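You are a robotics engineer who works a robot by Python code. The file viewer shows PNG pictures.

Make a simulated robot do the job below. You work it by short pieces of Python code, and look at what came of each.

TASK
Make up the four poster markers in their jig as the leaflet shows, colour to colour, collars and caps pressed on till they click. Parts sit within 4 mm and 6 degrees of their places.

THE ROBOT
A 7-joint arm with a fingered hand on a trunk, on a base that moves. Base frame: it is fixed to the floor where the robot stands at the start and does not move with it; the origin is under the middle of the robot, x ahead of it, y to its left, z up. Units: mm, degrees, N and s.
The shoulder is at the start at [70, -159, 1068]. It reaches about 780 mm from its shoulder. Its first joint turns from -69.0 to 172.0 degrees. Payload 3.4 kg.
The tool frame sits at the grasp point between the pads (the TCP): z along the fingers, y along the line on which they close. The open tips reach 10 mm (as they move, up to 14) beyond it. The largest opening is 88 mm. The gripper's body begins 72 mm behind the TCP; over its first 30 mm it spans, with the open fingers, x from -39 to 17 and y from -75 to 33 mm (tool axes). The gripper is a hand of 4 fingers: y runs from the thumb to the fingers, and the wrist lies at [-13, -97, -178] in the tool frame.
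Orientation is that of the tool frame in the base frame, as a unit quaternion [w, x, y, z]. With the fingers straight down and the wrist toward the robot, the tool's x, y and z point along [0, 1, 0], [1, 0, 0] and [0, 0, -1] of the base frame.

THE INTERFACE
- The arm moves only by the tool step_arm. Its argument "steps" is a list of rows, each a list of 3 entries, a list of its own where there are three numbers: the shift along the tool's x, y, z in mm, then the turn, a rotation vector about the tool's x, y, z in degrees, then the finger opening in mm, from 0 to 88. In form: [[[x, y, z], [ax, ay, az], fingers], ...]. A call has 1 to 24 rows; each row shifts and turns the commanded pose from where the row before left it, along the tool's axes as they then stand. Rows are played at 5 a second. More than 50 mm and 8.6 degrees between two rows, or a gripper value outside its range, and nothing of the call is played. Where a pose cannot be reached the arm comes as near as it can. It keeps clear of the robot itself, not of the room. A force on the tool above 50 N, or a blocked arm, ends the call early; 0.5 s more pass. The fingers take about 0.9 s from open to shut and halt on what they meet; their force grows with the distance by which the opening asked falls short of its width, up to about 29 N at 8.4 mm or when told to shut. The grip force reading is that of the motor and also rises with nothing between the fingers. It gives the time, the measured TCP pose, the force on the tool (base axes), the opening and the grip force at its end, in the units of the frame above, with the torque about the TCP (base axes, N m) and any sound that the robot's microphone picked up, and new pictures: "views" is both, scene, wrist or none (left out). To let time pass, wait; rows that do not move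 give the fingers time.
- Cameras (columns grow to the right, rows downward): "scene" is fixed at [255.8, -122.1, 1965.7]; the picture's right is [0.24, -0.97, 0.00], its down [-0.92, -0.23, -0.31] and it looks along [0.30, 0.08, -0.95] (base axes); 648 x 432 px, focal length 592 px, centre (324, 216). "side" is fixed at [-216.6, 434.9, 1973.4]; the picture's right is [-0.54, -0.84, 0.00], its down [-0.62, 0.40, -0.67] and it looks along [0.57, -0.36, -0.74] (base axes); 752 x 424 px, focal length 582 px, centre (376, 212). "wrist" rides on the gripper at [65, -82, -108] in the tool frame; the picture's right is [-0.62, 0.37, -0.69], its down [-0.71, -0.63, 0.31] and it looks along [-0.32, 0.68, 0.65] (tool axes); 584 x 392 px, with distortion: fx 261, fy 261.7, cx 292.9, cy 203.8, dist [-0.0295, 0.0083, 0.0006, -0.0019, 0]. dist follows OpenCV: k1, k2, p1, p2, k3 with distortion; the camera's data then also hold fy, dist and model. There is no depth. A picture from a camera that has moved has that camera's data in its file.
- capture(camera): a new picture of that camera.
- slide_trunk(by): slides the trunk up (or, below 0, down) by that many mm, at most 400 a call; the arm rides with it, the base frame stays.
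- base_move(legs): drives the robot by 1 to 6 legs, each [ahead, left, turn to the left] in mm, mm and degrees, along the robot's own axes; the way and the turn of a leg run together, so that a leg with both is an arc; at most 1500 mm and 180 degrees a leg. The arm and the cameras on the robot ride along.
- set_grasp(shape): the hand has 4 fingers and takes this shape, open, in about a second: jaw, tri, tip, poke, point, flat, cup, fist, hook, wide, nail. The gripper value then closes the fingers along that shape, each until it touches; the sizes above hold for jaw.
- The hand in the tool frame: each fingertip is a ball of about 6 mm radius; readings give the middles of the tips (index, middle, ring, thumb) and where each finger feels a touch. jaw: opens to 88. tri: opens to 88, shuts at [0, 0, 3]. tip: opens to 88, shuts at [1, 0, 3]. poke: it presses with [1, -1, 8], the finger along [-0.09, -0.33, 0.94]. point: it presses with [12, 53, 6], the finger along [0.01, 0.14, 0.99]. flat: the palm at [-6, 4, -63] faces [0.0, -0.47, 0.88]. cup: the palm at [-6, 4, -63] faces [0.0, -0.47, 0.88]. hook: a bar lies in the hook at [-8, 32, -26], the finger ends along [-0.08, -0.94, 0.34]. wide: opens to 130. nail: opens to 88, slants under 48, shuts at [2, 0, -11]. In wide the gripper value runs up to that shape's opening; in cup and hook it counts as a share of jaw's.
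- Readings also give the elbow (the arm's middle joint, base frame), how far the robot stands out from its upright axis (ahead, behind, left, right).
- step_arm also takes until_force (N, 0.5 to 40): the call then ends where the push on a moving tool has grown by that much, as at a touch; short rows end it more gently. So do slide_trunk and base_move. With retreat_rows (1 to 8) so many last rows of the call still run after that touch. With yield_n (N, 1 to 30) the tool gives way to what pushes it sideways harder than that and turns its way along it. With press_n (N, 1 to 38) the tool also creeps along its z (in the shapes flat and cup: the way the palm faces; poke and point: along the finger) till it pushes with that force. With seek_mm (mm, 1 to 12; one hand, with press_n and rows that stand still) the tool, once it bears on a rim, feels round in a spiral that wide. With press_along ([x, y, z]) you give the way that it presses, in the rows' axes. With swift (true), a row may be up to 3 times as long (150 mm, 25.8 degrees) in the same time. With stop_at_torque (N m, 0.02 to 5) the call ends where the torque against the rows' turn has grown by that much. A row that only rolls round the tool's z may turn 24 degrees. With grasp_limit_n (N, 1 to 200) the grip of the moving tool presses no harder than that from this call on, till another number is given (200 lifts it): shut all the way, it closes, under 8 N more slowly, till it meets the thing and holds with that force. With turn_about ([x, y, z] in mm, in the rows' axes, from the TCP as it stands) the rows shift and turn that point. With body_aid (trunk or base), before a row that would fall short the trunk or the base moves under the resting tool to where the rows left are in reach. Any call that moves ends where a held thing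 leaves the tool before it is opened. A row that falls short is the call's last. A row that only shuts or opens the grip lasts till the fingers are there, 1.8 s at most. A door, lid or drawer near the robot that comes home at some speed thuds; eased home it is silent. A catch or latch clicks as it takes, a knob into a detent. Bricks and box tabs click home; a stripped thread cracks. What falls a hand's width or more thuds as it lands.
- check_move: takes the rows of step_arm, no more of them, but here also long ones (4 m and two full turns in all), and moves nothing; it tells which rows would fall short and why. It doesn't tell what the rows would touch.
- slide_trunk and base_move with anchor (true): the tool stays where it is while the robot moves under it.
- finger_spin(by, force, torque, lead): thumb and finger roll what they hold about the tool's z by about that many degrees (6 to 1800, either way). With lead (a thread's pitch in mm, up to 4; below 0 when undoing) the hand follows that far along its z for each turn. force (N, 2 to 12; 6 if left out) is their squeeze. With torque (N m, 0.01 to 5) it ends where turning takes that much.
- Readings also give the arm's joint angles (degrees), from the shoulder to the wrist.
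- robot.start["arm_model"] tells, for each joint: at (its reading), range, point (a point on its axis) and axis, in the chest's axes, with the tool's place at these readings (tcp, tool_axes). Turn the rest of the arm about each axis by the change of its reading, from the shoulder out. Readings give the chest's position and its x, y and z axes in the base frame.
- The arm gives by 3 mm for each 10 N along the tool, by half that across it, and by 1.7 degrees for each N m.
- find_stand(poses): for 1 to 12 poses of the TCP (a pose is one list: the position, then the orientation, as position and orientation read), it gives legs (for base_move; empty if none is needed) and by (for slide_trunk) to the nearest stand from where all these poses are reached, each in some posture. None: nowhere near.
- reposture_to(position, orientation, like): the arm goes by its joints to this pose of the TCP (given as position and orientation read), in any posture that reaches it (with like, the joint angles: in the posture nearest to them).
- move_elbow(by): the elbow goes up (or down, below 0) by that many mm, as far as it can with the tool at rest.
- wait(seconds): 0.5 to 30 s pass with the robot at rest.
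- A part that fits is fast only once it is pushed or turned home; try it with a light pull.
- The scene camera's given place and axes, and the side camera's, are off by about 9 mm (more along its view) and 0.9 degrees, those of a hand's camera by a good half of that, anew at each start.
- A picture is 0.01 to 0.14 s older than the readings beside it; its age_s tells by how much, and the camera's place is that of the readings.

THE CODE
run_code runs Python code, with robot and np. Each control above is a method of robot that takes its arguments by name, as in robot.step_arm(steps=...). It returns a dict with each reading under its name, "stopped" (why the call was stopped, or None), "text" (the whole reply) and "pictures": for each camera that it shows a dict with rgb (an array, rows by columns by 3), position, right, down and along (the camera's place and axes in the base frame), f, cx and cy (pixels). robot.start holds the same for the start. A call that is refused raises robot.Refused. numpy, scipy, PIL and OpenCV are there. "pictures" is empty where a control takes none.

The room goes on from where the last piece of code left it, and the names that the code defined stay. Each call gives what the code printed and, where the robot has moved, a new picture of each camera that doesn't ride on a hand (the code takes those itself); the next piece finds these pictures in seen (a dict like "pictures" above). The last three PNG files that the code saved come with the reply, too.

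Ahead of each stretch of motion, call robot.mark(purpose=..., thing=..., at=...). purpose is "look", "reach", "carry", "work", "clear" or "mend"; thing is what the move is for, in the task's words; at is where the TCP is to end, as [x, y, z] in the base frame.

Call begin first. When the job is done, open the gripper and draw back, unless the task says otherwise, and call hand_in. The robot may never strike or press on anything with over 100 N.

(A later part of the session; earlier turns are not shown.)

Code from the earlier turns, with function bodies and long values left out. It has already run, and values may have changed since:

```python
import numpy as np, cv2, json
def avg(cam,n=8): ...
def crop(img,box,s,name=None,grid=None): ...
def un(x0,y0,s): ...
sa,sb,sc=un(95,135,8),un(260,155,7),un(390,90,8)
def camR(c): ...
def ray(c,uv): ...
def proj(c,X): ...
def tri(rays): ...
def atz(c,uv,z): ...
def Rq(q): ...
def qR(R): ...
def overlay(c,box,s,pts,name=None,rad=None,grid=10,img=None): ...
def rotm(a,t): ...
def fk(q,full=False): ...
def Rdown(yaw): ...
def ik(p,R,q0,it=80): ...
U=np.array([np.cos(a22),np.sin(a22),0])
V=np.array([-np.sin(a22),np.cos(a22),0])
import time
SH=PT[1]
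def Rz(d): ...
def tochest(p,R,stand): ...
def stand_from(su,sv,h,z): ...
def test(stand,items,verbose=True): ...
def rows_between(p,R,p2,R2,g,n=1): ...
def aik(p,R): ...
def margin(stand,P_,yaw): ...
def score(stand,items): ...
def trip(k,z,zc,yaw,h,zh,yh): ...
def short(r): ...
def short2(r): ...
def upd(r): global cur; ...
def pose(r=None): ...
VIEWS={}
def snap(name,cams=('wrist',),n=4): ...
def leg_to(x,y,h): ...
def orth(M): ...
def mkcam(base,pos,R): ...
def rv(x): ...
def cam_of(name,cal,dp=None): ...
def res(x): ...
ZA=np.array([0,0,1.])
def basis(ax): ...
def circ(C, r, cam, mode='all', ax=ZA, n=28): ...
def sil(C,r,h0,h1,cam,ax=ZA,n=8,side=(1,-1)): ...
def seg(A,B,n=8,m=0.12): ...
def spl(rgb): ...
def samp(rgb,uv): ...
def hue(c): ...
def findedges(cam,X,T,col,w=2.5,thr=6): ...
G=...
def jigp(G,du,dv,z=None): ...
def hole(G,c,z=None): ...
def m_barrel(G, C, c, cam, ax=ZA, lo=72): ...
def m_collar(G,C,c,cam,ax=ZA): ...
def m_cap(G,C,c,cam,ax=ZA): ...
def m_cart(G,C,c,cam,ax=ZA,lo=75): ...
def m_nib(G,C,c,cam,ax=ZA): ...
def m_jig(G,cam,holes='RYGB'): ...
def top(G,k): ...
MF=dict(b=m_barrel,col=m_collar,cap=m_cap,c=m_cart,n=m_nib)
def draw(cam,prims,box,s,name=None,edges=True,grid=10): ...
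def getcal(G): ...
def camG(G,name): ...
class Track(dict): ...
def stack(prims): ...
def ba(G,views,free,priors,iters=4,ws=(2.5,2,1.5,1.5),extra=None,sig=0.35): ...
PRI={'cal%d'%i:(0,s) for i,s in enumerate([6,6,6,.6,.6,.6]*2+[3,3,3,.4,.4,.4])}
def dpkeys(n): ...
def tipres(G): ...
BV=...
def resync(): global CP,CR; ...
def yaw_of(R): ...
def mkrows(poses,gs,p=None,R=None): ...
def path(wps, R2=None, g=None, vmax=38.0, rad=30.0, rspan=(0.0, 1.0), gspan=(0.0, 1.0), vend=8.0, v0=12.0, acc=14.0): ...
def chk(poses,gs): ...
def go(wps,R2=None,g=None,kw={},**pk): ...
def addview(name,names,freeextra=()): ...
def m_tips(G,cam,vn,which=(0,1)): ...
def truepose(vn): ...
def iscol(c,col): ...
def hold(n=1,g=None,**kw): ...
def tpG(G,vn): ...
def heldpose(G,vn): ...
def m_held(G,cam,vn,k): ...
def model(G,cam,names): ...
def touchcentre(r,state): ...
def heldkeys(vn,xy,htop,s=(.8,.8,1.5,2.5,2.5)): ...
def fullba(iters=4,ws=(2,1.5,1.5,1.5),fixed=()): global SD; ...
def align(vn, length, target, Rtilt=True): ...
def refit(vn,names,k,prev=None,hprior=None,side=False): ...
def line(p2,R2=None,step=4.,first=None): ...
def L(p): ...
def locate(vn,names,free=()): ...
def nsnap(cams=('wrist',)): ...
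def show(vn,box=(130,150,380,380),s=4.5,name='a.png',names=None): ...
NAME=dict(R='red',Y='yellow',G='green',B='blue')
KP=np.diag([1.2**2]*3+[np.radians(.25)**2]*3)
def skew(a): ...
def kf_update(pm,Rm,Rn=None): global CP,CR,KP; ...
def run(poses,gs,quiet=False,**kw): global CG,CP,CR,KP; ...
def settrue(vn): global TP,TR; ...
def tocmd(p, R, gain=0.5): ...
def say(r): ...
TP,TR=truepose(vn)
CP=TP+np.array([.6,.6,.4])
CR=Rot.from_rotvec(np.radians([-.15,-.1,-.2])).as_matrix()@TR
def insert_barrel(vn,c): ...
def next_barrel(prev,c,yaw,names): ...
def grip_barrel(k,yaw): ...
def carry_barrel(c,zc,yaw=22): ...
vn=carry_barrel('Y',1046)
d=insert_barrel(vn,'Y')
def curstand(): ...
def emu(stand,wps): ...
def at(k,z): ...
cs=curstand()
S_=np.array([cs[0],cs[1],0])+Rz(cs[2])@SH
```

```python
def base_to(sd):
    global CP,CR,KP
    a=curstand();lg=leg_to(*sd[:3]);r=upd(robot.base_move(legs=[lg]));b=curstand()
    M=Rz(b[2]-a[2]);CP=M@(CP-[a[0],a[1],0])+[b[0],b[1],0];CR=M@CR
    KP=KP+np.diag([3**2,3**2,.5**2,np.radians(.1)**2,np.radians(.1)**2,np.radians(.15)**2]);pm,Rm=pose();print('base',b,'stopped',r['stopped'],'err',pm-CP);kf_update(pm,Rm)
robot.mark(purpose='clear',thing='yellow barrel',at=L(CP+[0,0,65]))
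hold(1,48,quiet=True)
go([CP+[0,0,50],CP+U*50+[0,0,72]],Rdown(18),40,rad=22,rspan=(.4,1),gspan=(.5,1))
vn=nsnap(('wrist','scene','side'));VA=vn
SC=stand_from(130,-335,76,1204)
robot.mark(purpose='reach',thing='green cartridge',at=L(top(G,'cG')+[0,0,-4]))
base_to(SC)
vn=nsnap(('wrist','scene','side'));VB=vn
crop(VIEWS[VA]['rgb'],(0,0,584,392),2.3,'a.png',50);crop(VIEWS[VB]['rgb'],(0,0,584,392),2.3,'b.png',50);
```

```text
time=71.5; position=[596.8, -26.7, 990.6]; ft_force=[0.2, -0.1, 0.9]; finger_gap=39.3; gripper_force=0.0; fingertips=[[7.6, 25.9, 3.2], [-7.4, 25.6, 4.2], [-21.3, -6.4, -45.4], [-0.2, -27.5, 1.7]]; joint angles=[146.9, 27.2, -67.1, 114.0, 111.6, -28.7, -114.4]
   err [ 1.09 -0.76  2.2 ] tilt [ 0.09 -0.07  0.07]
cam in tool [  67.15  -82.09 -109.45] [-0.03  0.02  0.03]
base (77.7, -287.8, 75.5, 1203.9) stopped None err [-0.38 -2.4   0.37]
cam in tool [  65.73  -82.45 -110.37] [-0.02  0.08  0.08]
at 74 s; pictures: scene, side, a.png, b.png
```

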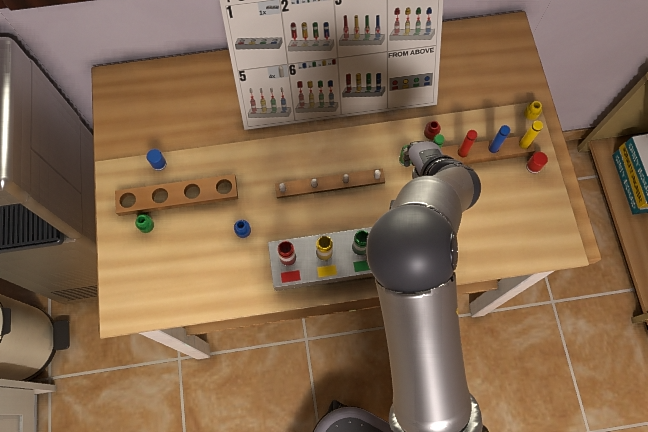

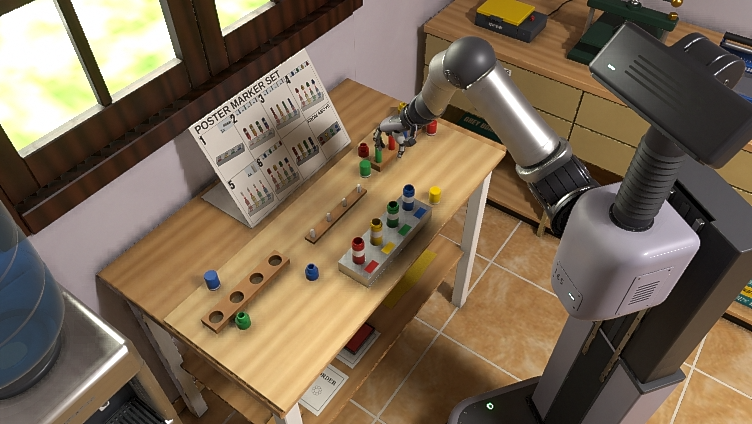

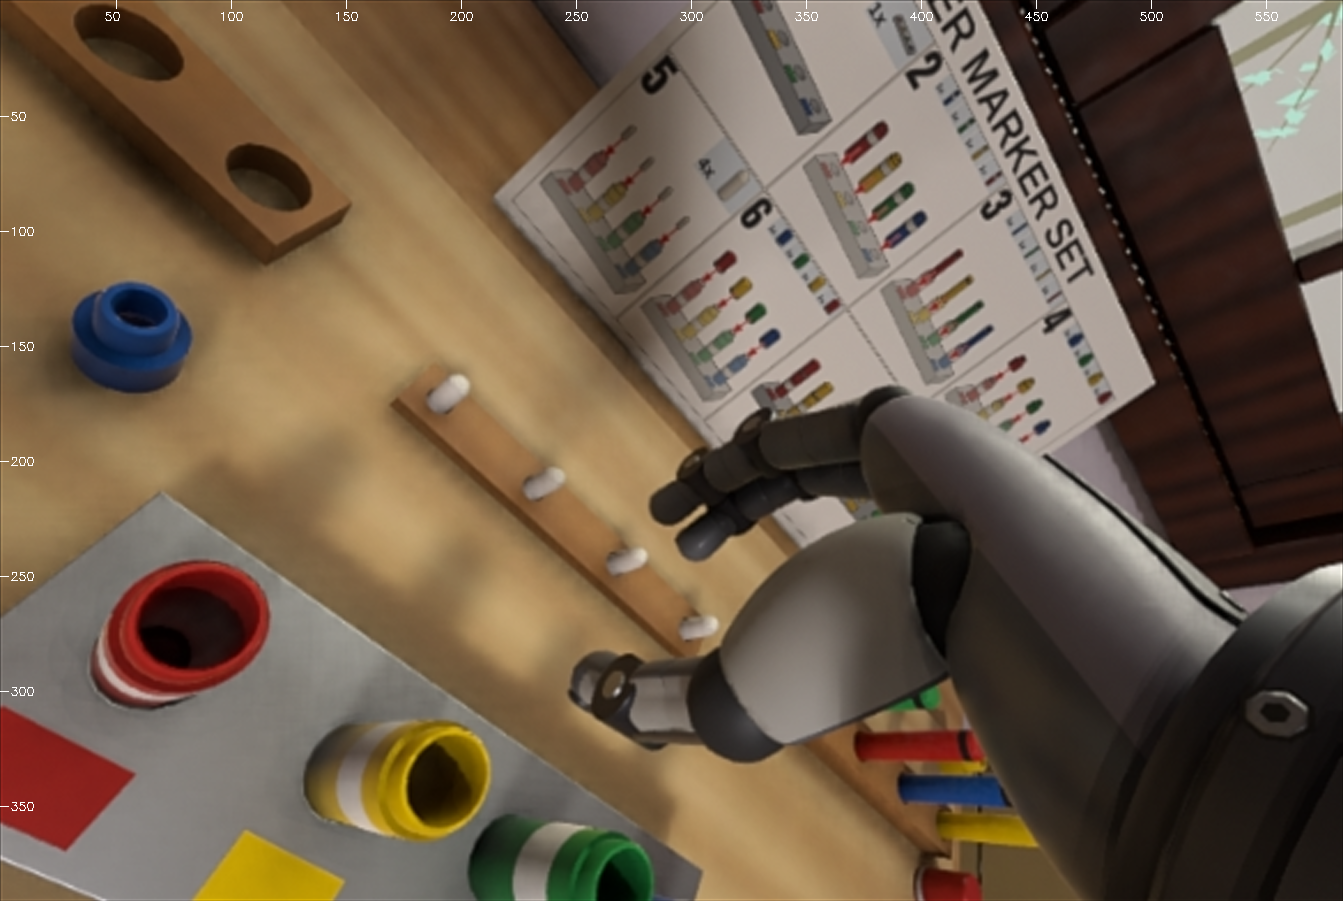

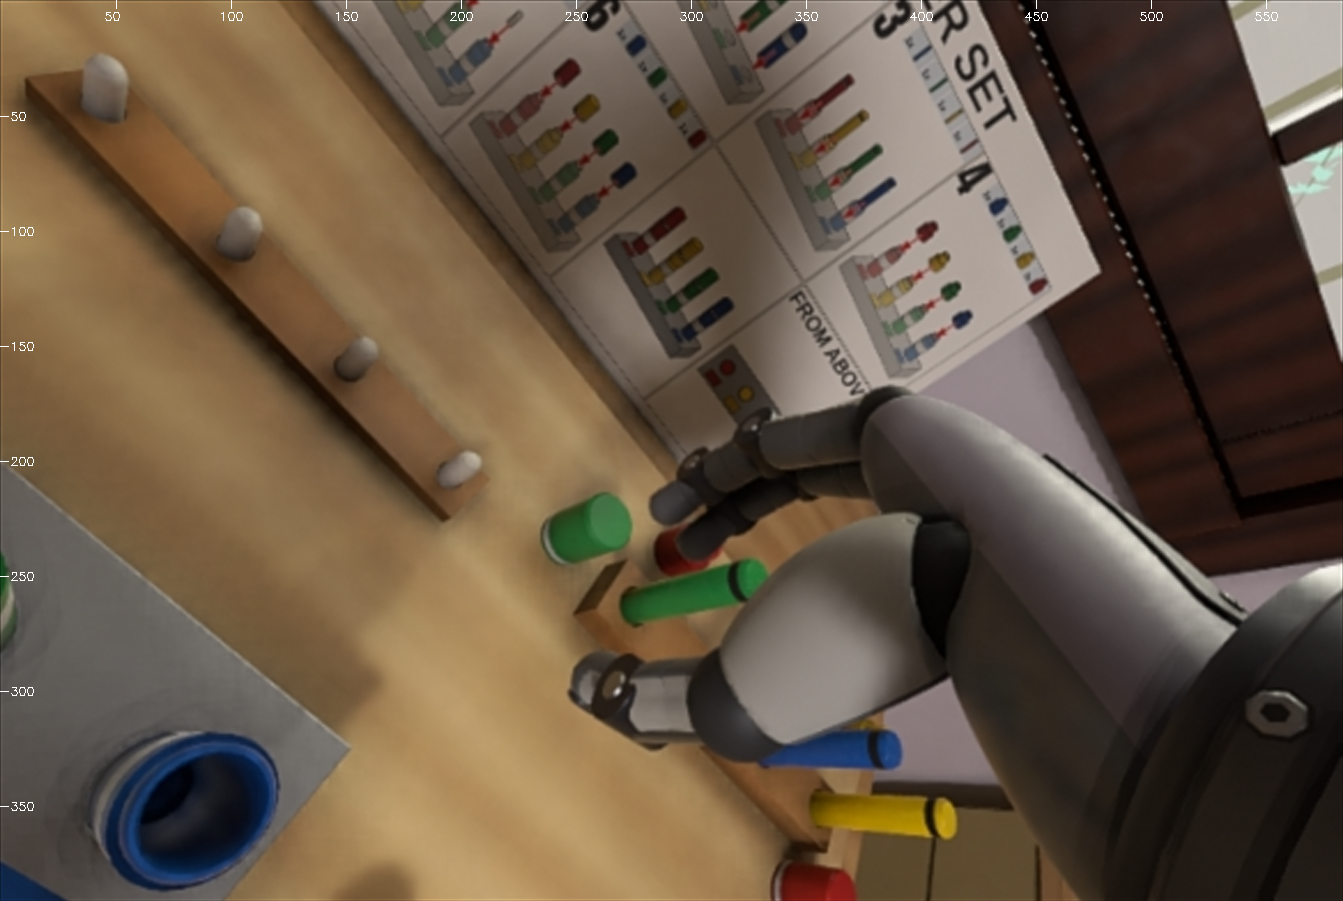

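```python
for c in 'RYGB':
    G['sb'+c+'x'],G['sb'+c+'y']=hole(G,c)[:2]
G['sb_top']=934.
MF['sb']=lambda G,C,c,cam,ax=ZA:m_barrel(G,C,c,cam,ax,lo=62)
def sph(C,r,cam,d,span=1.3,n=10):
    v=C-cam['position'];D=np.linalg.norm(v);v=v/D;e1=d-v*(d@v);e1/=np.linalg.norm(e1);e2=np.cross(v,e1);t=np.linspace(-span,span,n);rr=r/np.sqrt(1-(r/D)**2)
    return C+rr*(np.outer(np.cos(t),e1)+np.outer(np.sin(t),e2)),-np.outer(np.sin(t),e1)+np.outer(np.cos(t),e2)
def m_nib(G,C,c,cam,ax=ZA):
    return [(sil(C,G['n_r'],-19,-8,cam,ax,5),'W'),(sph(C-ax*G['n_r'],G['n_r'],cam,ax,.9,7),'W')]
MF['n']=m_nib
G['n_r']=5.3;G['n_top']=862.;PRI['n_top']=(862,5.)
for k,uv in zip(['n1','n2','n3','n4'],[(156,208),(380,177),(603,144),(823,113)]):
    G[k+'x'],G[k+'y']=atz(camG(G,'0_scene'),sb(*uv),860)[:2]
SB=['sbR','sbY','sbG','sbB'];NB=['n1','n2','n3','n4']
sVA=VA.replace('wrist','side');sVB=VB.replace('wrist','side');cVB=VB.replace('wrist','scene');cVA=VA.replace('wrist','scene')
locate(VA,['jig:','colB','sbR','sbY','sbG']+NB,['sb_top']+[k+a for k in SB[:3] for a in'xy'])
locate(VB,['jig:','sbB','capG','cG','cB','cY']+NB,['sbBx','sbBy'])
BV[sVB]=SB;BV[cVB]=['sbR','sbY']
BV['17_wrist']=['jig:Y','sbR','sbG','held:17_wrist:bY'];BV['15_wrist']=['jig:B','sbG','n4','held:15_wrist:bB']
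t=time.time();fullba(4,ws=(2.5,2,1.5,1.5));print(time.time()-t)
for c in 'RYGB':print(c,top(G,'sb'+c)-hole(G,c))
show(VB,(0,0,260,260),4.5,'a.png');show(VA,(0,100,330,392),4,'b.png');crop(VIEWS[VB]['rgb'],(15,10,135,130),8,'c.png',10);
```

```text
{'18_wrist': (265, 0.25)}
18_wrist [-1.35  0.94  0.21  0.08 -0.13 -0.11]
true-cmd [-96.28 150.51   1.12] [ 0.16 -0.14 -6.19]
{'19_wrist': (239, 0.25)}
19_wrist [-0.61  0.09 -0.23  0.05 -0.02 -0.02]
true-cmd [-0.65 -0.14 -0.02] [ 0.06 -0.13 -0.1 ]
{'0_scene': (936, 0.12), '0_side': (957, 0.12), '0_wrist': (200, 0.12), '2_wrist': (593, 0.12), '3_wrist': (418, 0.12), '4_wrist': (387, 0.12), '5_wrist': (251, 0.12), '6_wrist': (198, 0.25), '8_wrist': (333, 0.12), '8_side': (75, 0.12), '9_wrist': (281, 0.12), '11_wrist': (168, 0.12), '12_wrist': (159, 0.12), '14_wrist': (137, 0.12), '15_wrist': (218, 0.12), '16_wrist': (80, 0.12), '17_wrist': (229, 0.12), '18_wrist': (265, 0.12), '19_wrist': (240, 0.25), '19_side': (212, 0.12), '19_scene': (87, 0.25)}
[[ 0.8   1.11 -2.44 -0.58  0.05 -0.69]
 [ 0.27 -1.09  0.48  0.32  0.37  0.14]
 [ 3.17 -2.36 -4.3  -0.26 -0.06  0.61]]
jx 563.2, jy -77.4, jyaw 22.0, jz 863.6, jr 15.5, jsp 70.0, jb 37.1, jf 53.2, jl 139.8, lu0 27.1, lu1 47.0, lw 17.9, b_top 928.4, b_r 14.9, b_ri 10.9, b_w0 40.9, b_w1 20.3, b_rn 11.1, col_top 864.4, col_r 15.7, col_ri 7.1, col_h 36.6, cap_top 868.2, cap_r 15.3, cap_h 32.9, c_top 934.8, c_r 9.1, n_top 861.9, n_r 5.4, bYx 569.0, bYy 367.7, bBx 593.3, bBy 307.4, bRx 617.6, bRy 247.1, bGx 642.0, bGy 186.7, capBx 665.9, capBy 338.2, colGx 530.9, colGy 320.0, colBx 566.1, colBy 126.8, n1x 667.7, n1y 70.1, n2x 692.0, n2y 9.7, n3x 716.1, n3y -50.3, n4x 740.6, n4y -110.7, capYx 608.1, capYy -266.6, capGx 794.7, capGy -163.0, capRx 840.8, capRy -423.6, colRx 869.3, colRy -203.1,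 colYx 963.6, colYy -403.9, cGx 803.1, cGy -212.3, cRx 827.2, cRy -272.6, cBx 851.6, cBy -332.8, cYx 876.1, cYy -393.3, tip_r 5.6, b_len 100.5, sbRx 524.1, sbRy 20.7, sbYx 550.4, sbYy -45.8, sbGx 576.5, sbGy -110.6, sbBx 602.5, sbBy -175.2, sb_top 933.9
0_wrist [-0.3   0.31  0.18  0.03 -0.02  0.06] []
2_wrist [-0.37 -0.93 -0.11 -0.02  0.05  0.15] []
3_wrist [-0.31 -0.68  0.57 -0.06 -0.    0.02] []
4_wrist [ 0.36  0.23 -0.76 -0.07 -0.04  0.01] []
5_wrist [ 0.19  0.55 -0.61 -0.04 -0.03 -0.03] []
6_wrist [-0.09 -0.12  0.15 -0.02  0.02 -0.04] []
8_wrist [ 1.08 -0.22  0.04  0.   -0.13  0.04] [-0.05 -0.38 18.74  0.49 -0.89]
9_wrist [ 0.33 -0.79 -0.55 -0.04  0.01  0.04] [-0.08 -0.45 18.88  0.41 -0.55]
11_wrist [ 0.1   0.57  0.23  0.03 -0.   -0.  ] []
12_wrist [ 0.38  0.17  0.44  0.   -0.05 -0.04] [ 0.38  0.65 19.26 -0.13 -0.38]
14_wrist [-0.44  0.15  0.17 -0.    0.03 -0.01] []
15_wrist [-0.55  0.68 -0.25  0.    0.02 -0.05] [-0.89 -0.86 20.45 -0.59 -1.07]
16_wrist [-0.04 -0.29 -0.5  -0.01 -0.04 -0.03] []
17_wrist [ 0.99 -0.18  1.    0.02 -0.01 -0.04] [ 0.02  0.22 21.04 -0.22  0.88]
18_wrist [-0.88  0.66  0.13  0.1   0.03 -0.06] []
19_wrist [-0.46 -0.11 -0.11  0.02  0.04  0.05] []
20.55654287338257
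R [ 0.27  0.75 70.32]
Y [ 0.37 -0.83 70.32]
G [ 0.2  -0.74 70.32]
B [-0.02 -0.43 70.32]
at 74 s; pictures: a.png, b.png, c.png
```

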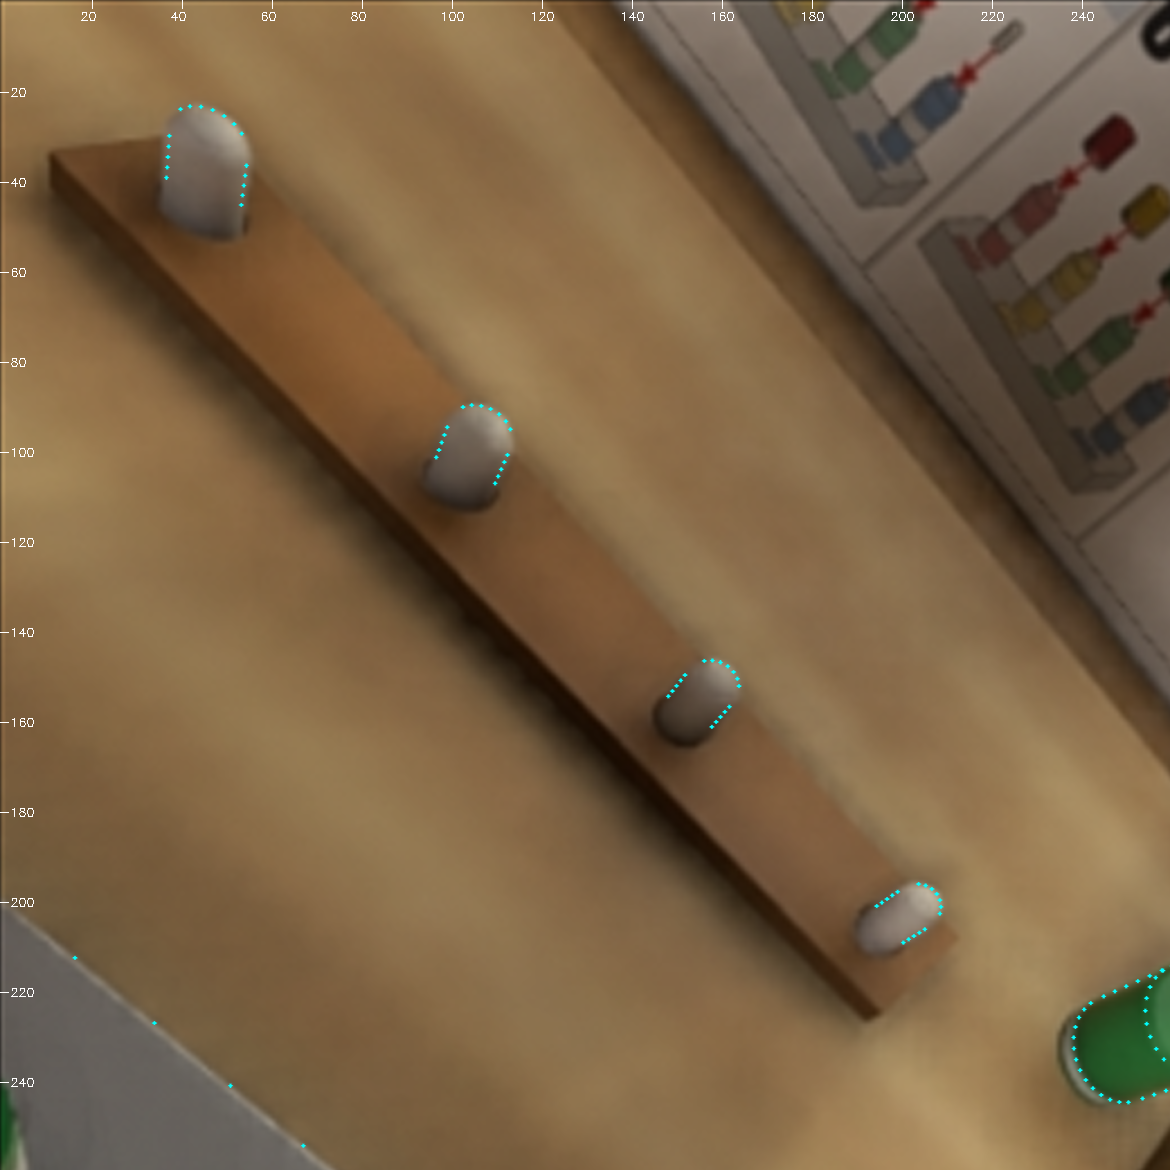

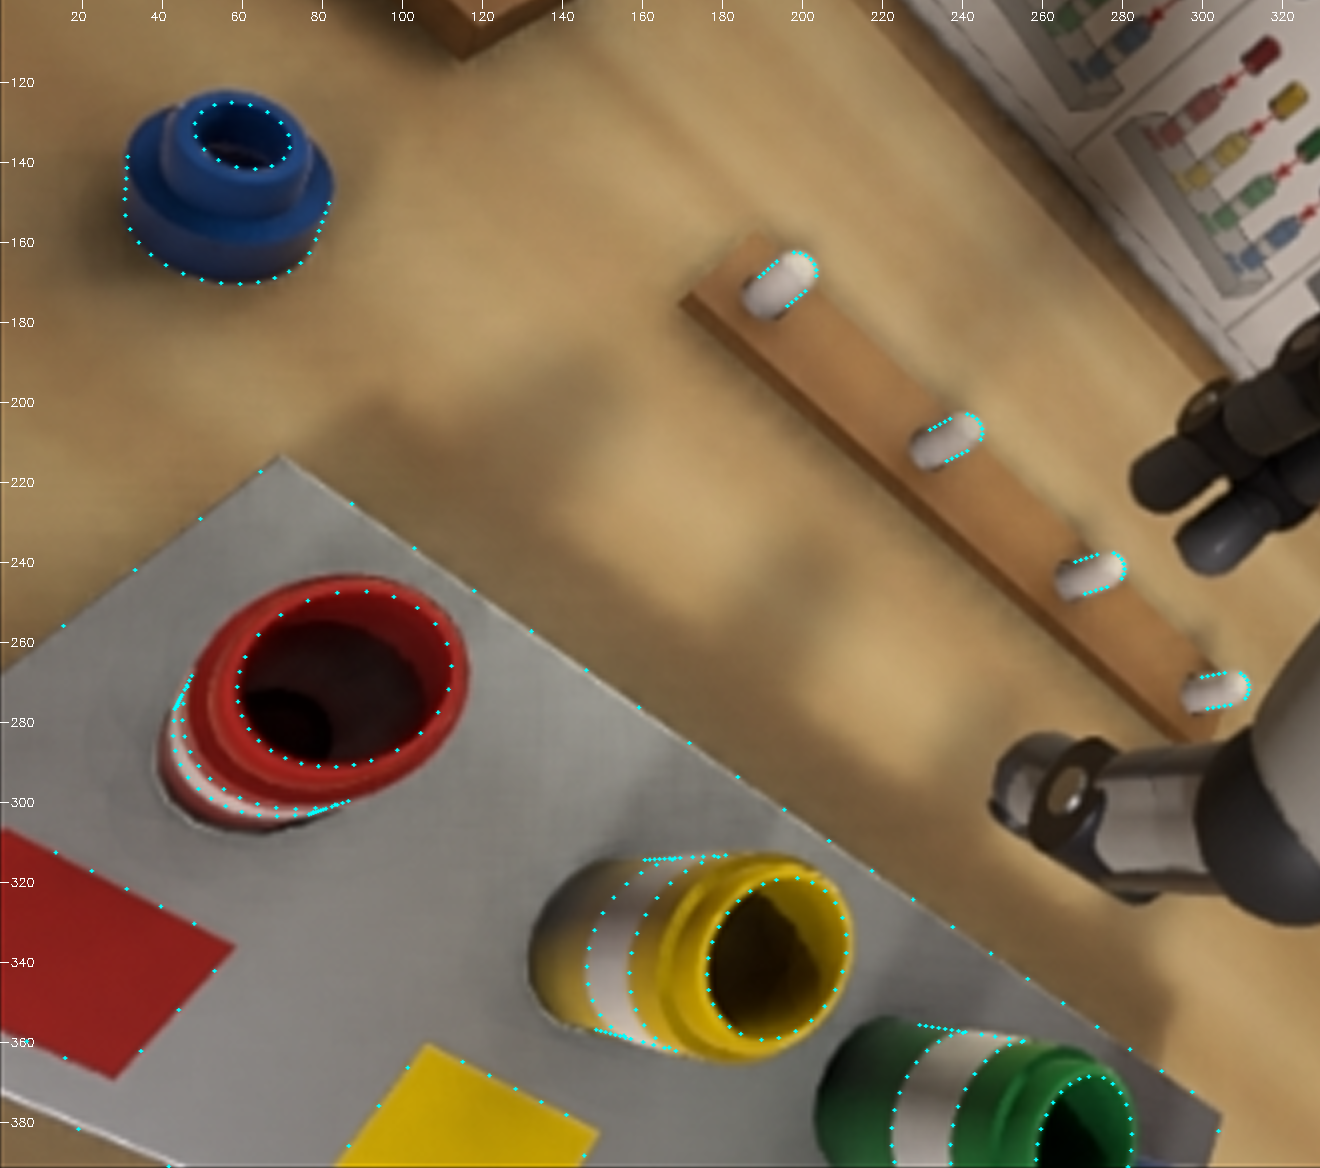

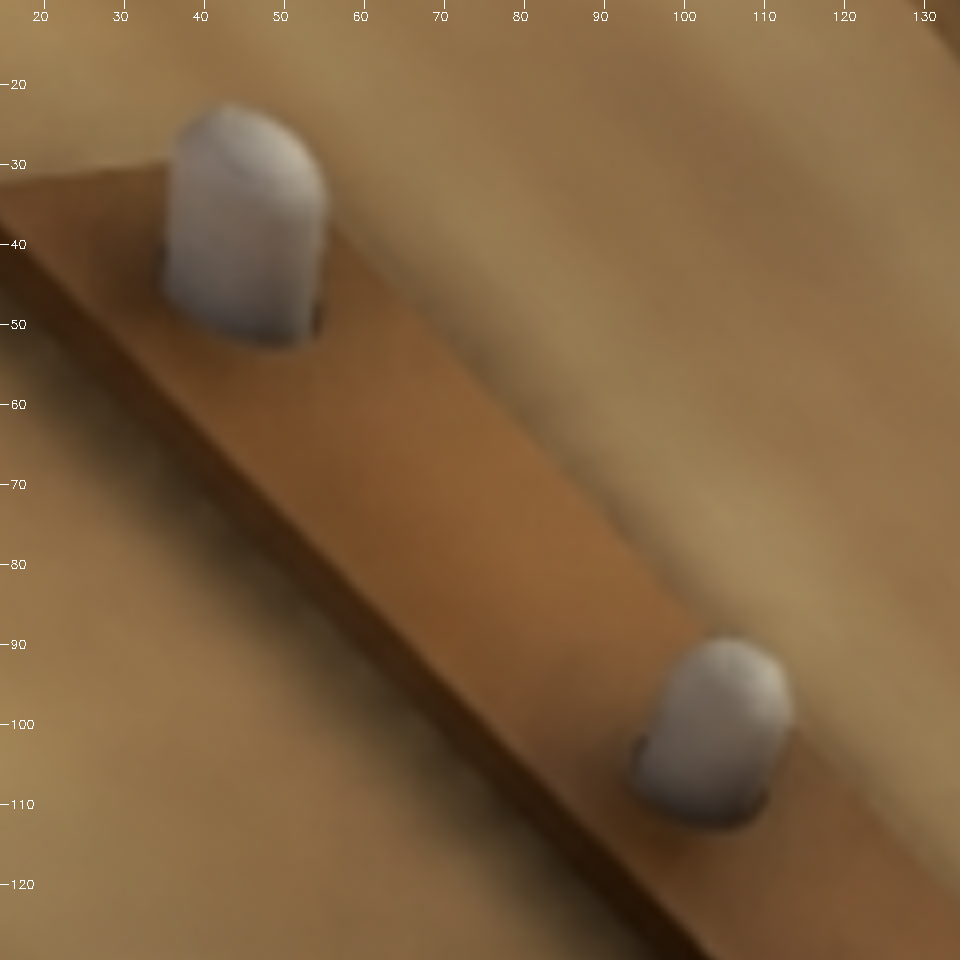

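```python
tc=top(G,'cG')
r=go([tc+[0,0,42],tc+[0,0,16]],Rdown(14),38,rad=20)
vn=nsnap();locate(vn,['capG','colR','cG','cR','n4','n3']);print('top in tool',TR.T@(tc-TP));show(vn,(130,130,380,380));
```

```text
time=75.5; position=[801.6, -211.1, 950.6]; ft_force=[-0.2, 0.0, 0.5]; finger_gap=39.2; gripper_force=0.1; fingertips=[[7.2, 25.1, 3.7], [-7.4, 25.6, 4.2], [-21.3, -6.4, -45.4], [-0.2, -25.5, 2.1]]; joint angles=[138.0, 47.0, -62.7, 82.8, 90.0, -21.3, -84.3]
   err [-1.49  1.2  -0.22] tilt [ 0.09 -0.07 -0.19]
cam in tool [  66.43  -81.88 -108.55] [-0.06 -0.09  0.25]
{'20_wrist': (114, 0.25)}
20_wrist [ 0.06 -0.19  0.03 -0.05 -0.11  0.1 ]
true-cmd [-0.7   0.47 -0.12] [ 0.02 -0.17 -0.05]
top in tool [-1.32  1.09 15.82]
at 76 s; pictures: scene, side, a.png
```

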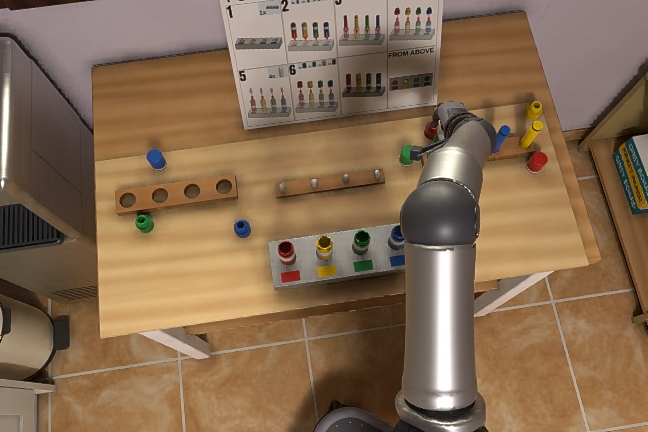

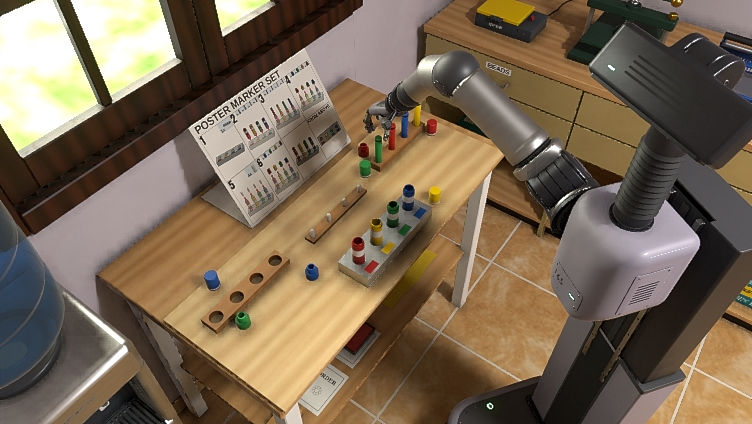

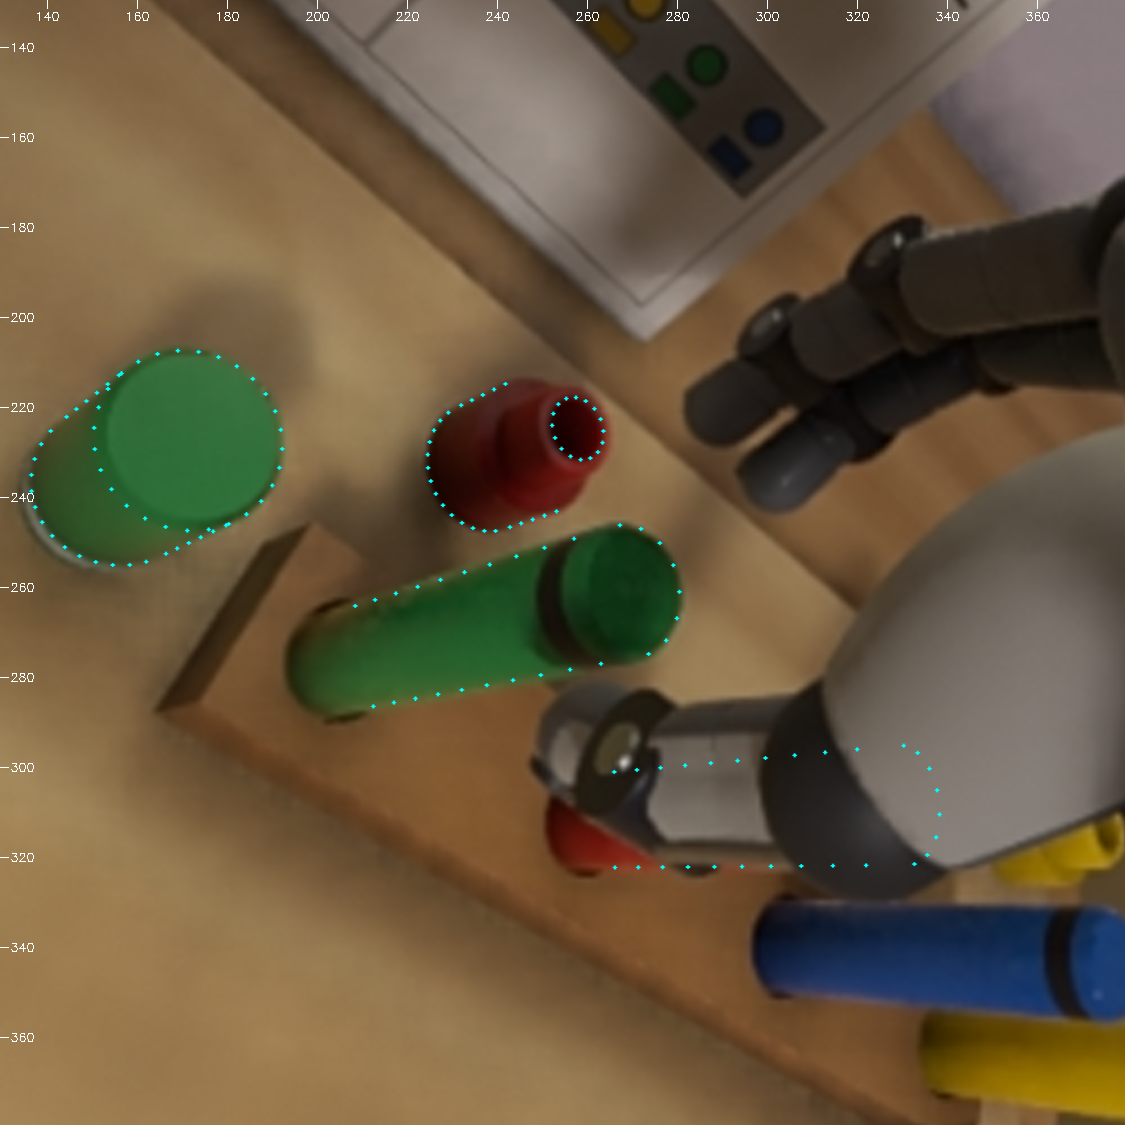

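```python
G['c_len']=106.5;G['c_rb']=8.9;G['c_k0']=7.;G['c_k1']=2.5
def m_cart(G,C,c,cam,ax=ZA,lo=75):
    return [(circ(C,G['c_r'],cam,'far',ax,16),c),(sil(C,G['c_r'],-lo,-11,cam,ax,12),c),(circ(C-ax*G['c_k0'],G['c_r'],cam,'mid',ax,18),c)]
MF['c']=m_cart
def grip_cart(k,yaw):
    p2,R2=tocmd(top(G,k)+[0,0,-6],Rdown(yaw))
    go([p2+[0,0,12],p2],R2,32,rad=5,kw=dict(quiet=True))
    r=hold(1,0,grasp_limit_n=11)
    assert 8<r['finger_gap']<19 and sum(t is not None for t in r['touch'])>=2
def carry_cart(c,yaw=22,free=()):
    h=top(G,'sb'+c);ht=9.
    robot.mark(purpose='carry',thing=NAME[c]+' cartridge',at=L(h+[0,0,10]))
    r=go([np.r_[CP[:2],1045],np.r_[h[:2],1062],h+[0,0,G['c_len']-ht+3+9]],Rdown(yaw),rad=[55,14],rspan=(.2,.9),v0=8,acc=10)
    vn=nsnap(('wrist','side'))
    C,ax=refit(vn,['jig:']+SB,'c'+c,hprior=(touchcentre(8.6,cur)*.5,ht));print('foot - mouth',C-ax*G['c_len']-h,'axis',np.degrees(ax[:2]))
    show(vn,(130,180,350,380),5.5);settrue(vn);return vn
grip_cart('cG',14)
vn=carry_cart('G')
sn=vn.replace('wrist','side');c=camG(G,sn);draw(c,model(G,c,['held:%s:cG'%vn,'sbG']),(360,145,430,235),11,'b.png',False);
```

```text
time=78.3; position=[804.5, -213.0, 929.7]; ft_force=[1.1, -1.2, 1.0]; mean force=[-0.1, 0.12, 0.24]; finger_gap=10.9; gripper_force=11.2; fingertips=[[6.5, 10.9, 4.5], [-8.1, 9.9, 3.0], [-20.5, -6.2, -50.9], [-0.5, -13.0, 1.6]]; touch=[[5.6, 7.8, 3.7], [-5.5, 6.8, 2.5], None, [0.0, -10.2, 2.6]]; joint angles=[137.3, 50.6, -59.7, 81.1, 92.9, -19.1, -89.2]
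   err [ 0.69 -0.31  0.53] tilt [ 0.08 -0.12 -0.04]
time=81.5; position=[575.0, -110.0, 1043.6]; ft_force=[0.5, -0.8, -0.5]; finger_gap=10.6; gripper_force=10.9; fingertips=[[6.5, 10.9, 4.5], [-8.1, 9.9, 3.0], [-20.4, -4.7, -56.0], [-0.5, -13.0, 1.6]]; touch=[[6.6, 8.6, 2.5], [-5.8, 6.5, 2.2], None, [0.8, -10.3, 2.5]]; joint angles=[148.5, -3.7, -59.6, 137.2, 117.0, -26.0, -102.6]
   err [-1.47  0.64  0.22] tilt [-0.13 -0.19  0.02]
cam in tool [  64.42  -81.54 -109.  ] [ 0.11 -0.04  0.25]
{'21_wrist': (304, 0.12), '21_side': (45, 0.12)}
21_wrist [ 1.   -1.06 -0.18 -0.04 -0.01  0.04] held [0.69 0.12 9.06 1.41 0.71] sd [0.39 0.52 0.73 0.28 0.32]
foot - mouth [-0.49 -2.71  9.13] axis [-0.07  1.75]
true-cmd [-0.02 -0.61  0.09] [-0.15 -0.16  0.05]
at 82 s; pictures: scene, side, a.png, b.png
```

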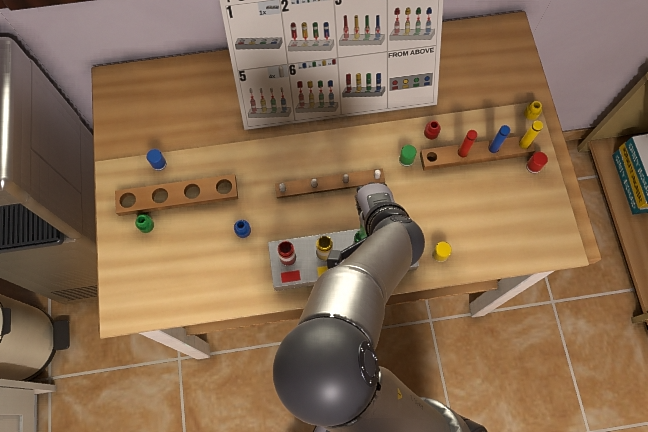

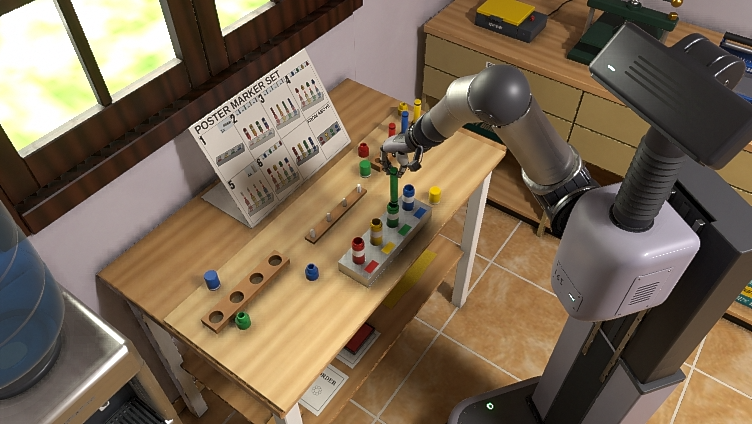

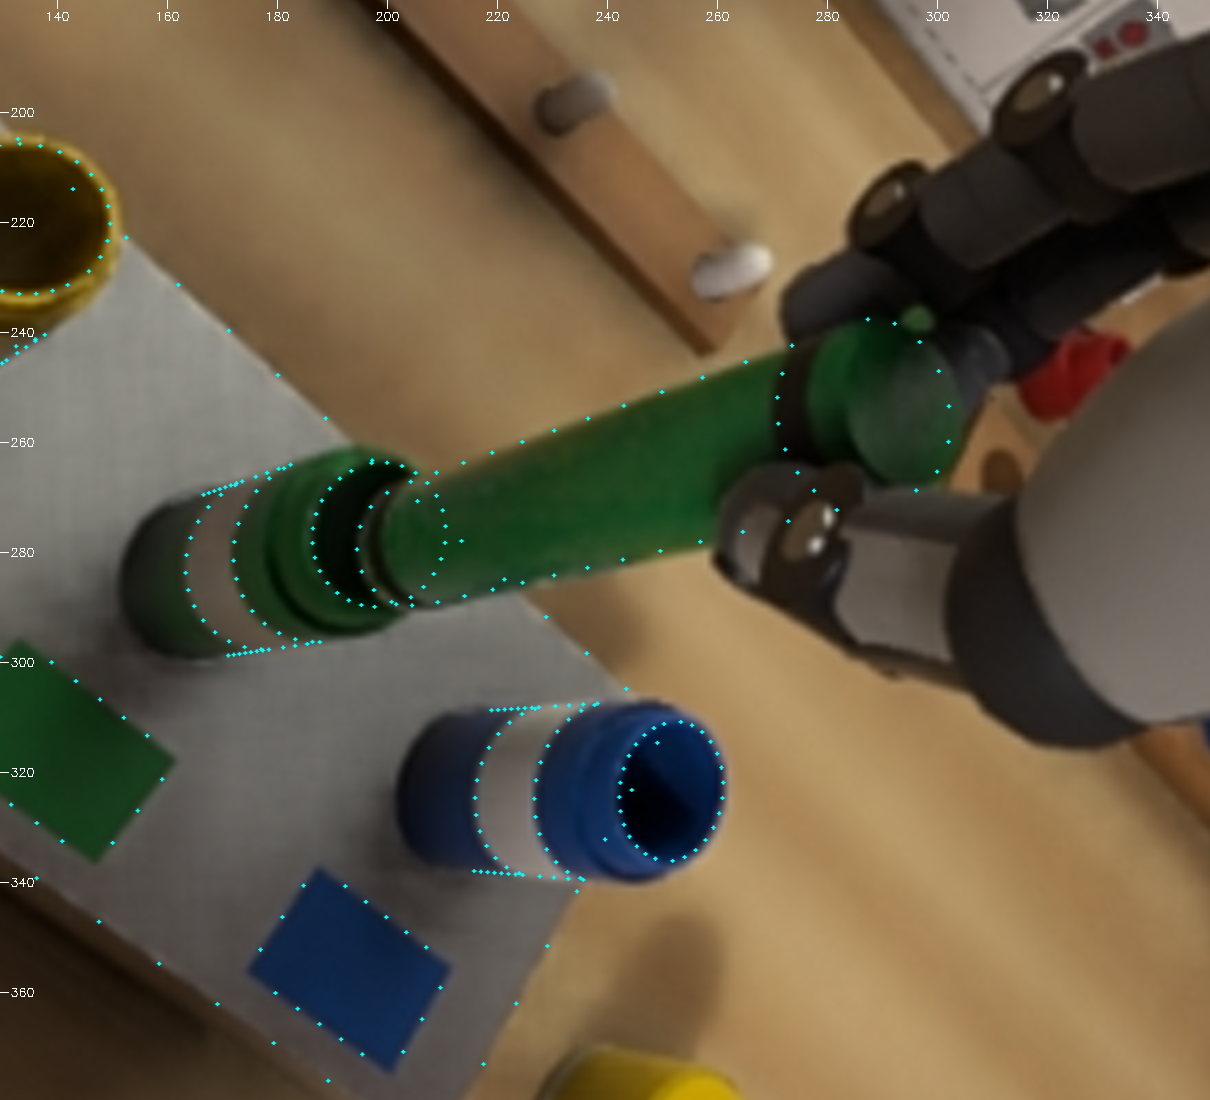

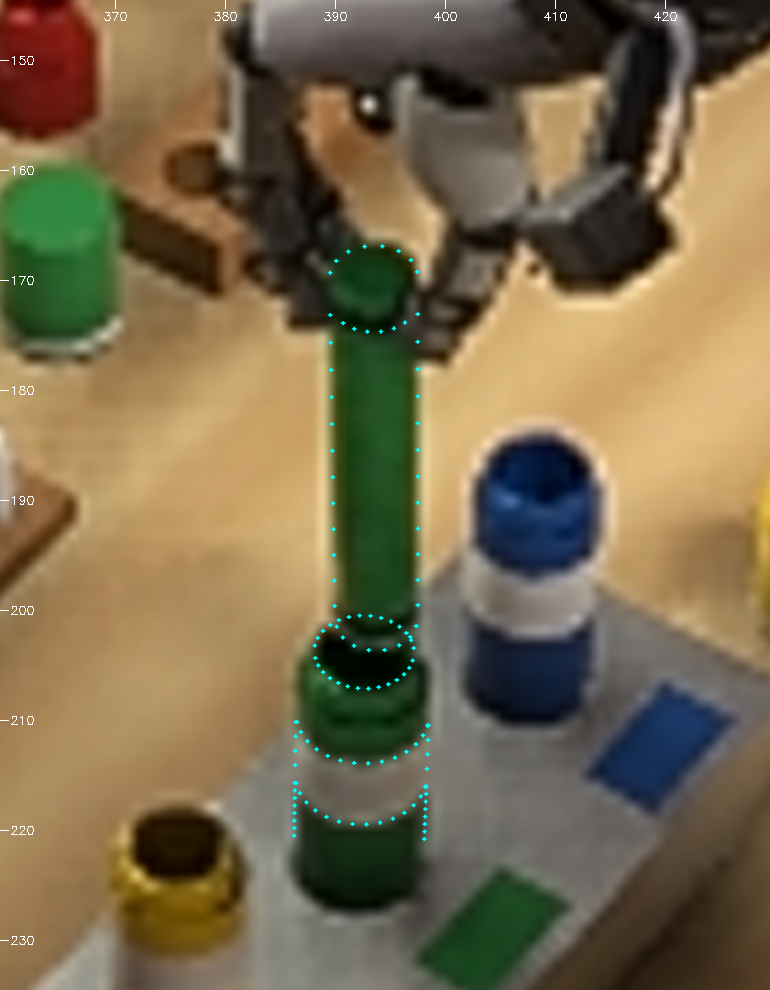

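```python
G['c_k0']=8.5;G['c_rt']=8.6
def m_cart(G,C,c,cam,ax=ZA,lo=75):
    return [(circ(C,G['c_rt'],cam,'far',ax,16),c),(sil(C,G['c_r'],-lo,-12,cam,ax,12),c),(circ(C-ax*G['c_k0'],G['c_r'],cam,'mid',ax,18),c)]
MF['c']=m_cart
BV['20_wrist']=['capG','colR','cG','cB','n4','n3']
sd=ba(G,{k:BV[k] for k in['20_wrist','19_wrist','2_wrist','0_wrist','0_side','0_scene']},['c_k0','c_rt','c_top','c_r']+[k+a for k in('cG','cR','cB','cY') for a in 'xy']+dpkeys('20_wrist'),PRI,4)
print({k:(round(G[k],2),round(sd[k],2)) for k in ['c_k0','c_rt','c_top','c_r']})
G['c_len']=G['c_top']-828.0
def m_held(G,cam,vn,k):
    C,ax=heldpose(G,vn);t,c=k[:-1],k[-1]
    if t=='b': return m_barrel(G,C,c,cam,ax,lo=G['b_len']-4)+[(circ(C-ax*G['b_len'],G['b_r']-0.2,cam,'near',ax),c)]
    if t=='c': return m_cart(G,C,c,cam,ax,lo=G['c_len']-12)+[(circ(C-ax*(G['c_len']-G['c_k0']),G['c_r'],cam,'near',ax,20),c)]
    return MF[t](G,C,c,cam,ax)
h=top(G,'sbG')
C,ax=refit(vn,['jig:']+SB,'cG',hprior=((-0.3,-0.6),10.));print('foot - mouth',C-ax*G['c_len']-h,'axis',np.degrees(ax[:2]))
c=camG(G,vn);draw(c,model(G,c,['held:%s:cG'%vn,'sbG']),(170,225,320,305),9,'a.png',True);
c=camG(G,'20_wrist');draw(c,model(G,c,['cG']),(180,235,300,300),10,'b.png',True);
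```

```text
{'20_wrist': (161, 0.25), '19_wrist': (272, 0.25), '2_wrist': (616, 0.12), '0_wrist': (230, 0.12), '0_side': (995, 0.12), '0_scene': (974, 0.12)}
{'c_k0': (np.float64(9.68), np.float64(0.31)), 'c_rt': (np.float64(8.8), np.float64(0.23)), 'c_top': (np.float64(935.29), np.float64(0.29)), 'c_r': (np.float64(9.2), np.float64(0.07))}
{'21_wrist': (306, 0.12), '21_side': (46, 0.12)}
21_wrist [ 1.05 -0.99 -0.25 -0.07  0.    0.04] held [ 0.33  0.15 10.33  0.8   1.15] sd [0.37 0.49 0.67 0.24 0.28]
foot - mouth [-1.37 -2.32  9.54] axis [0.58 1.37]
at 82 s; pictures: a.png, b.png
```

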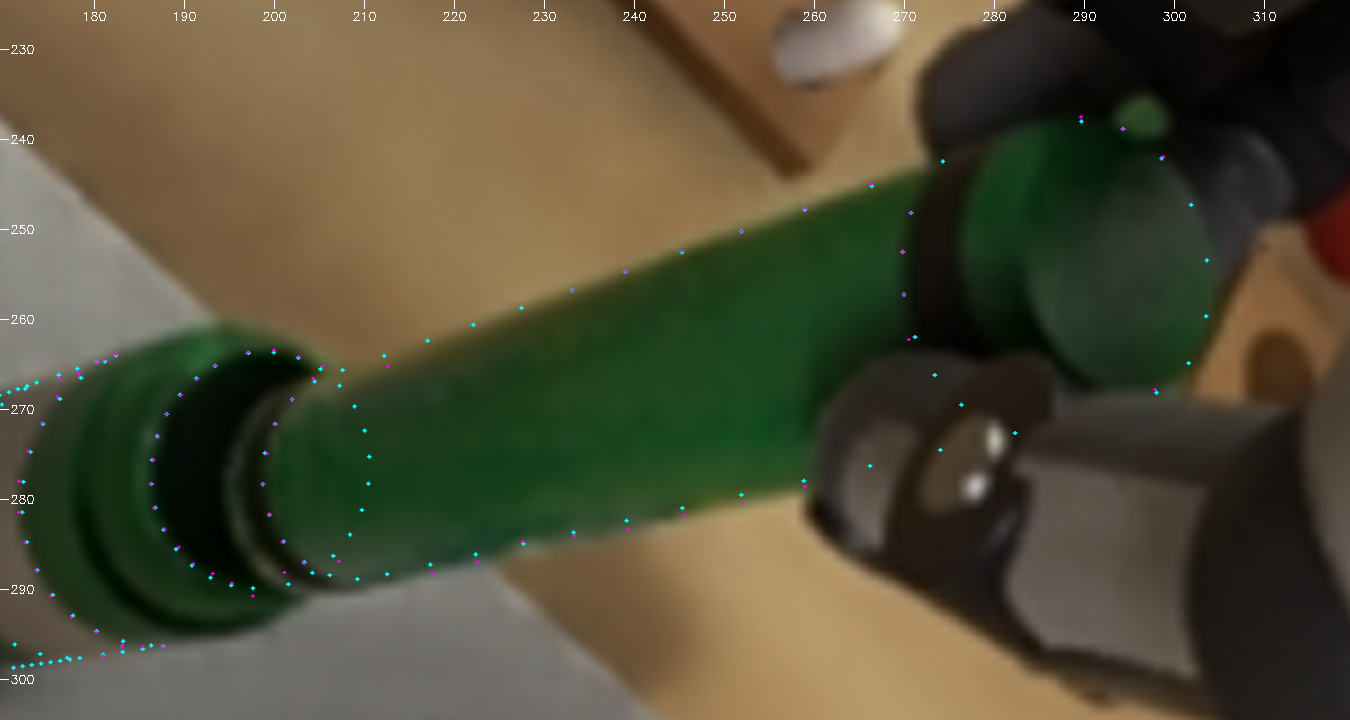

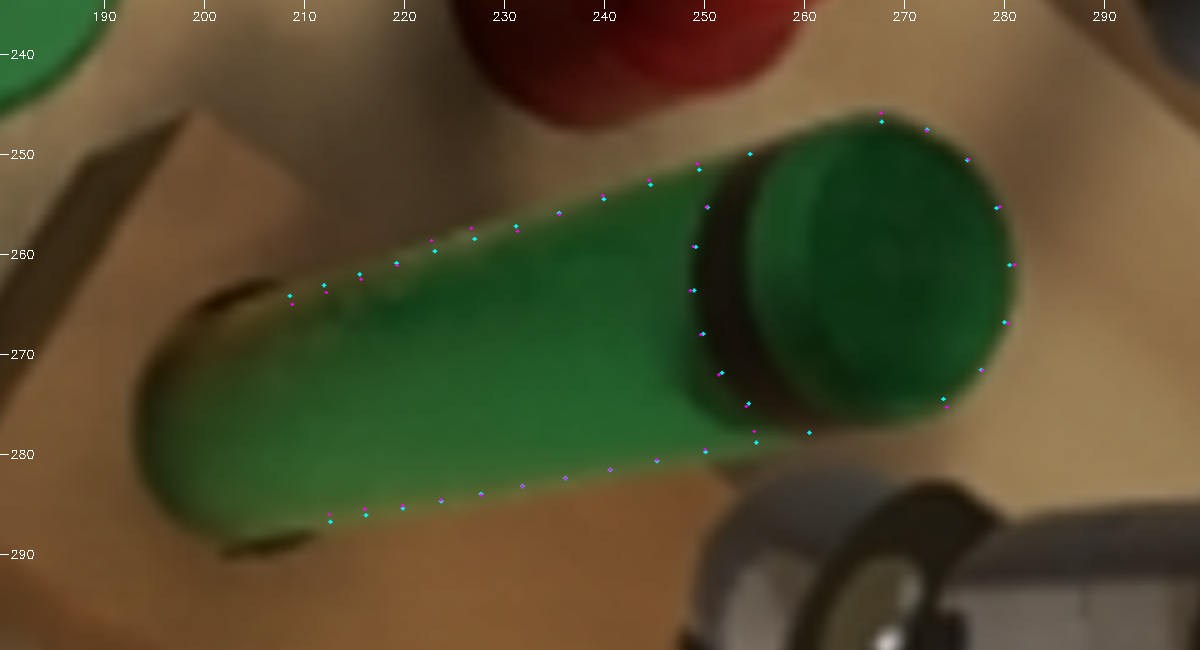

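```python
def insert_cart(vn,c):
    settrue(vn);h=top(G,'sb'+c);p2,R2=tocmd(*align(vn,G['c_len'],h+[0,0,4.5]))
    # the tool's own axis may lean; go straight down in the room
    end=np.r_[p2[:2],G['sb_top']+8.5]
    r=run(*line(end,R2,4.9,first=p2),until_force=3.5)
    print('depth',p2[2]-4.5-cur['position'][2]);return p2[2]-4.5-cur['position'][2]
d=insert_cart(vn,'G')
vn=nsnap();crop(VIEWS[vn]['rgb'],(180,200,340,330),7,'a.png');
```

```text
true-cmd [ 0.03 -0.55  0.02] [-0.18 -0.15  0.05]
stopped=stopped in row 21: the force on the tool changed by as much as was asked; the commanded pose now lies on the row's line, as far along as the tool got; time=86.6; position=[575.8, -110.8, 945.2]; ft_force=[-0.1, -0.2, 0.4]; finger_gap=9.7; gripper_force=11.1; fingertips=[[8.1, 10.1, 4.5], [-7.0, 11.5, 4.0], [-20.4, -4.7, -56.0], [-0.5, -13.0, 1.6]]; touch=[[6.0, 7.1, 4.1], [-5.0, 8.3, 5.0], None, [-0.1, -10.5, 2.7]]; joint angles=[123.4, 2.8, -52.9, 135.1, 146.3, -44.5, -116.3]
   err [-0.6  -0.01  2.82] tilt [-0.12 -0.08 -0.01]
depth 88.62275774515592
cam in tool [  65.96  -81.35 -108.77] [-0.02 -0.05  0.12]
at 87 s; pictures: scene, side, a.png
```

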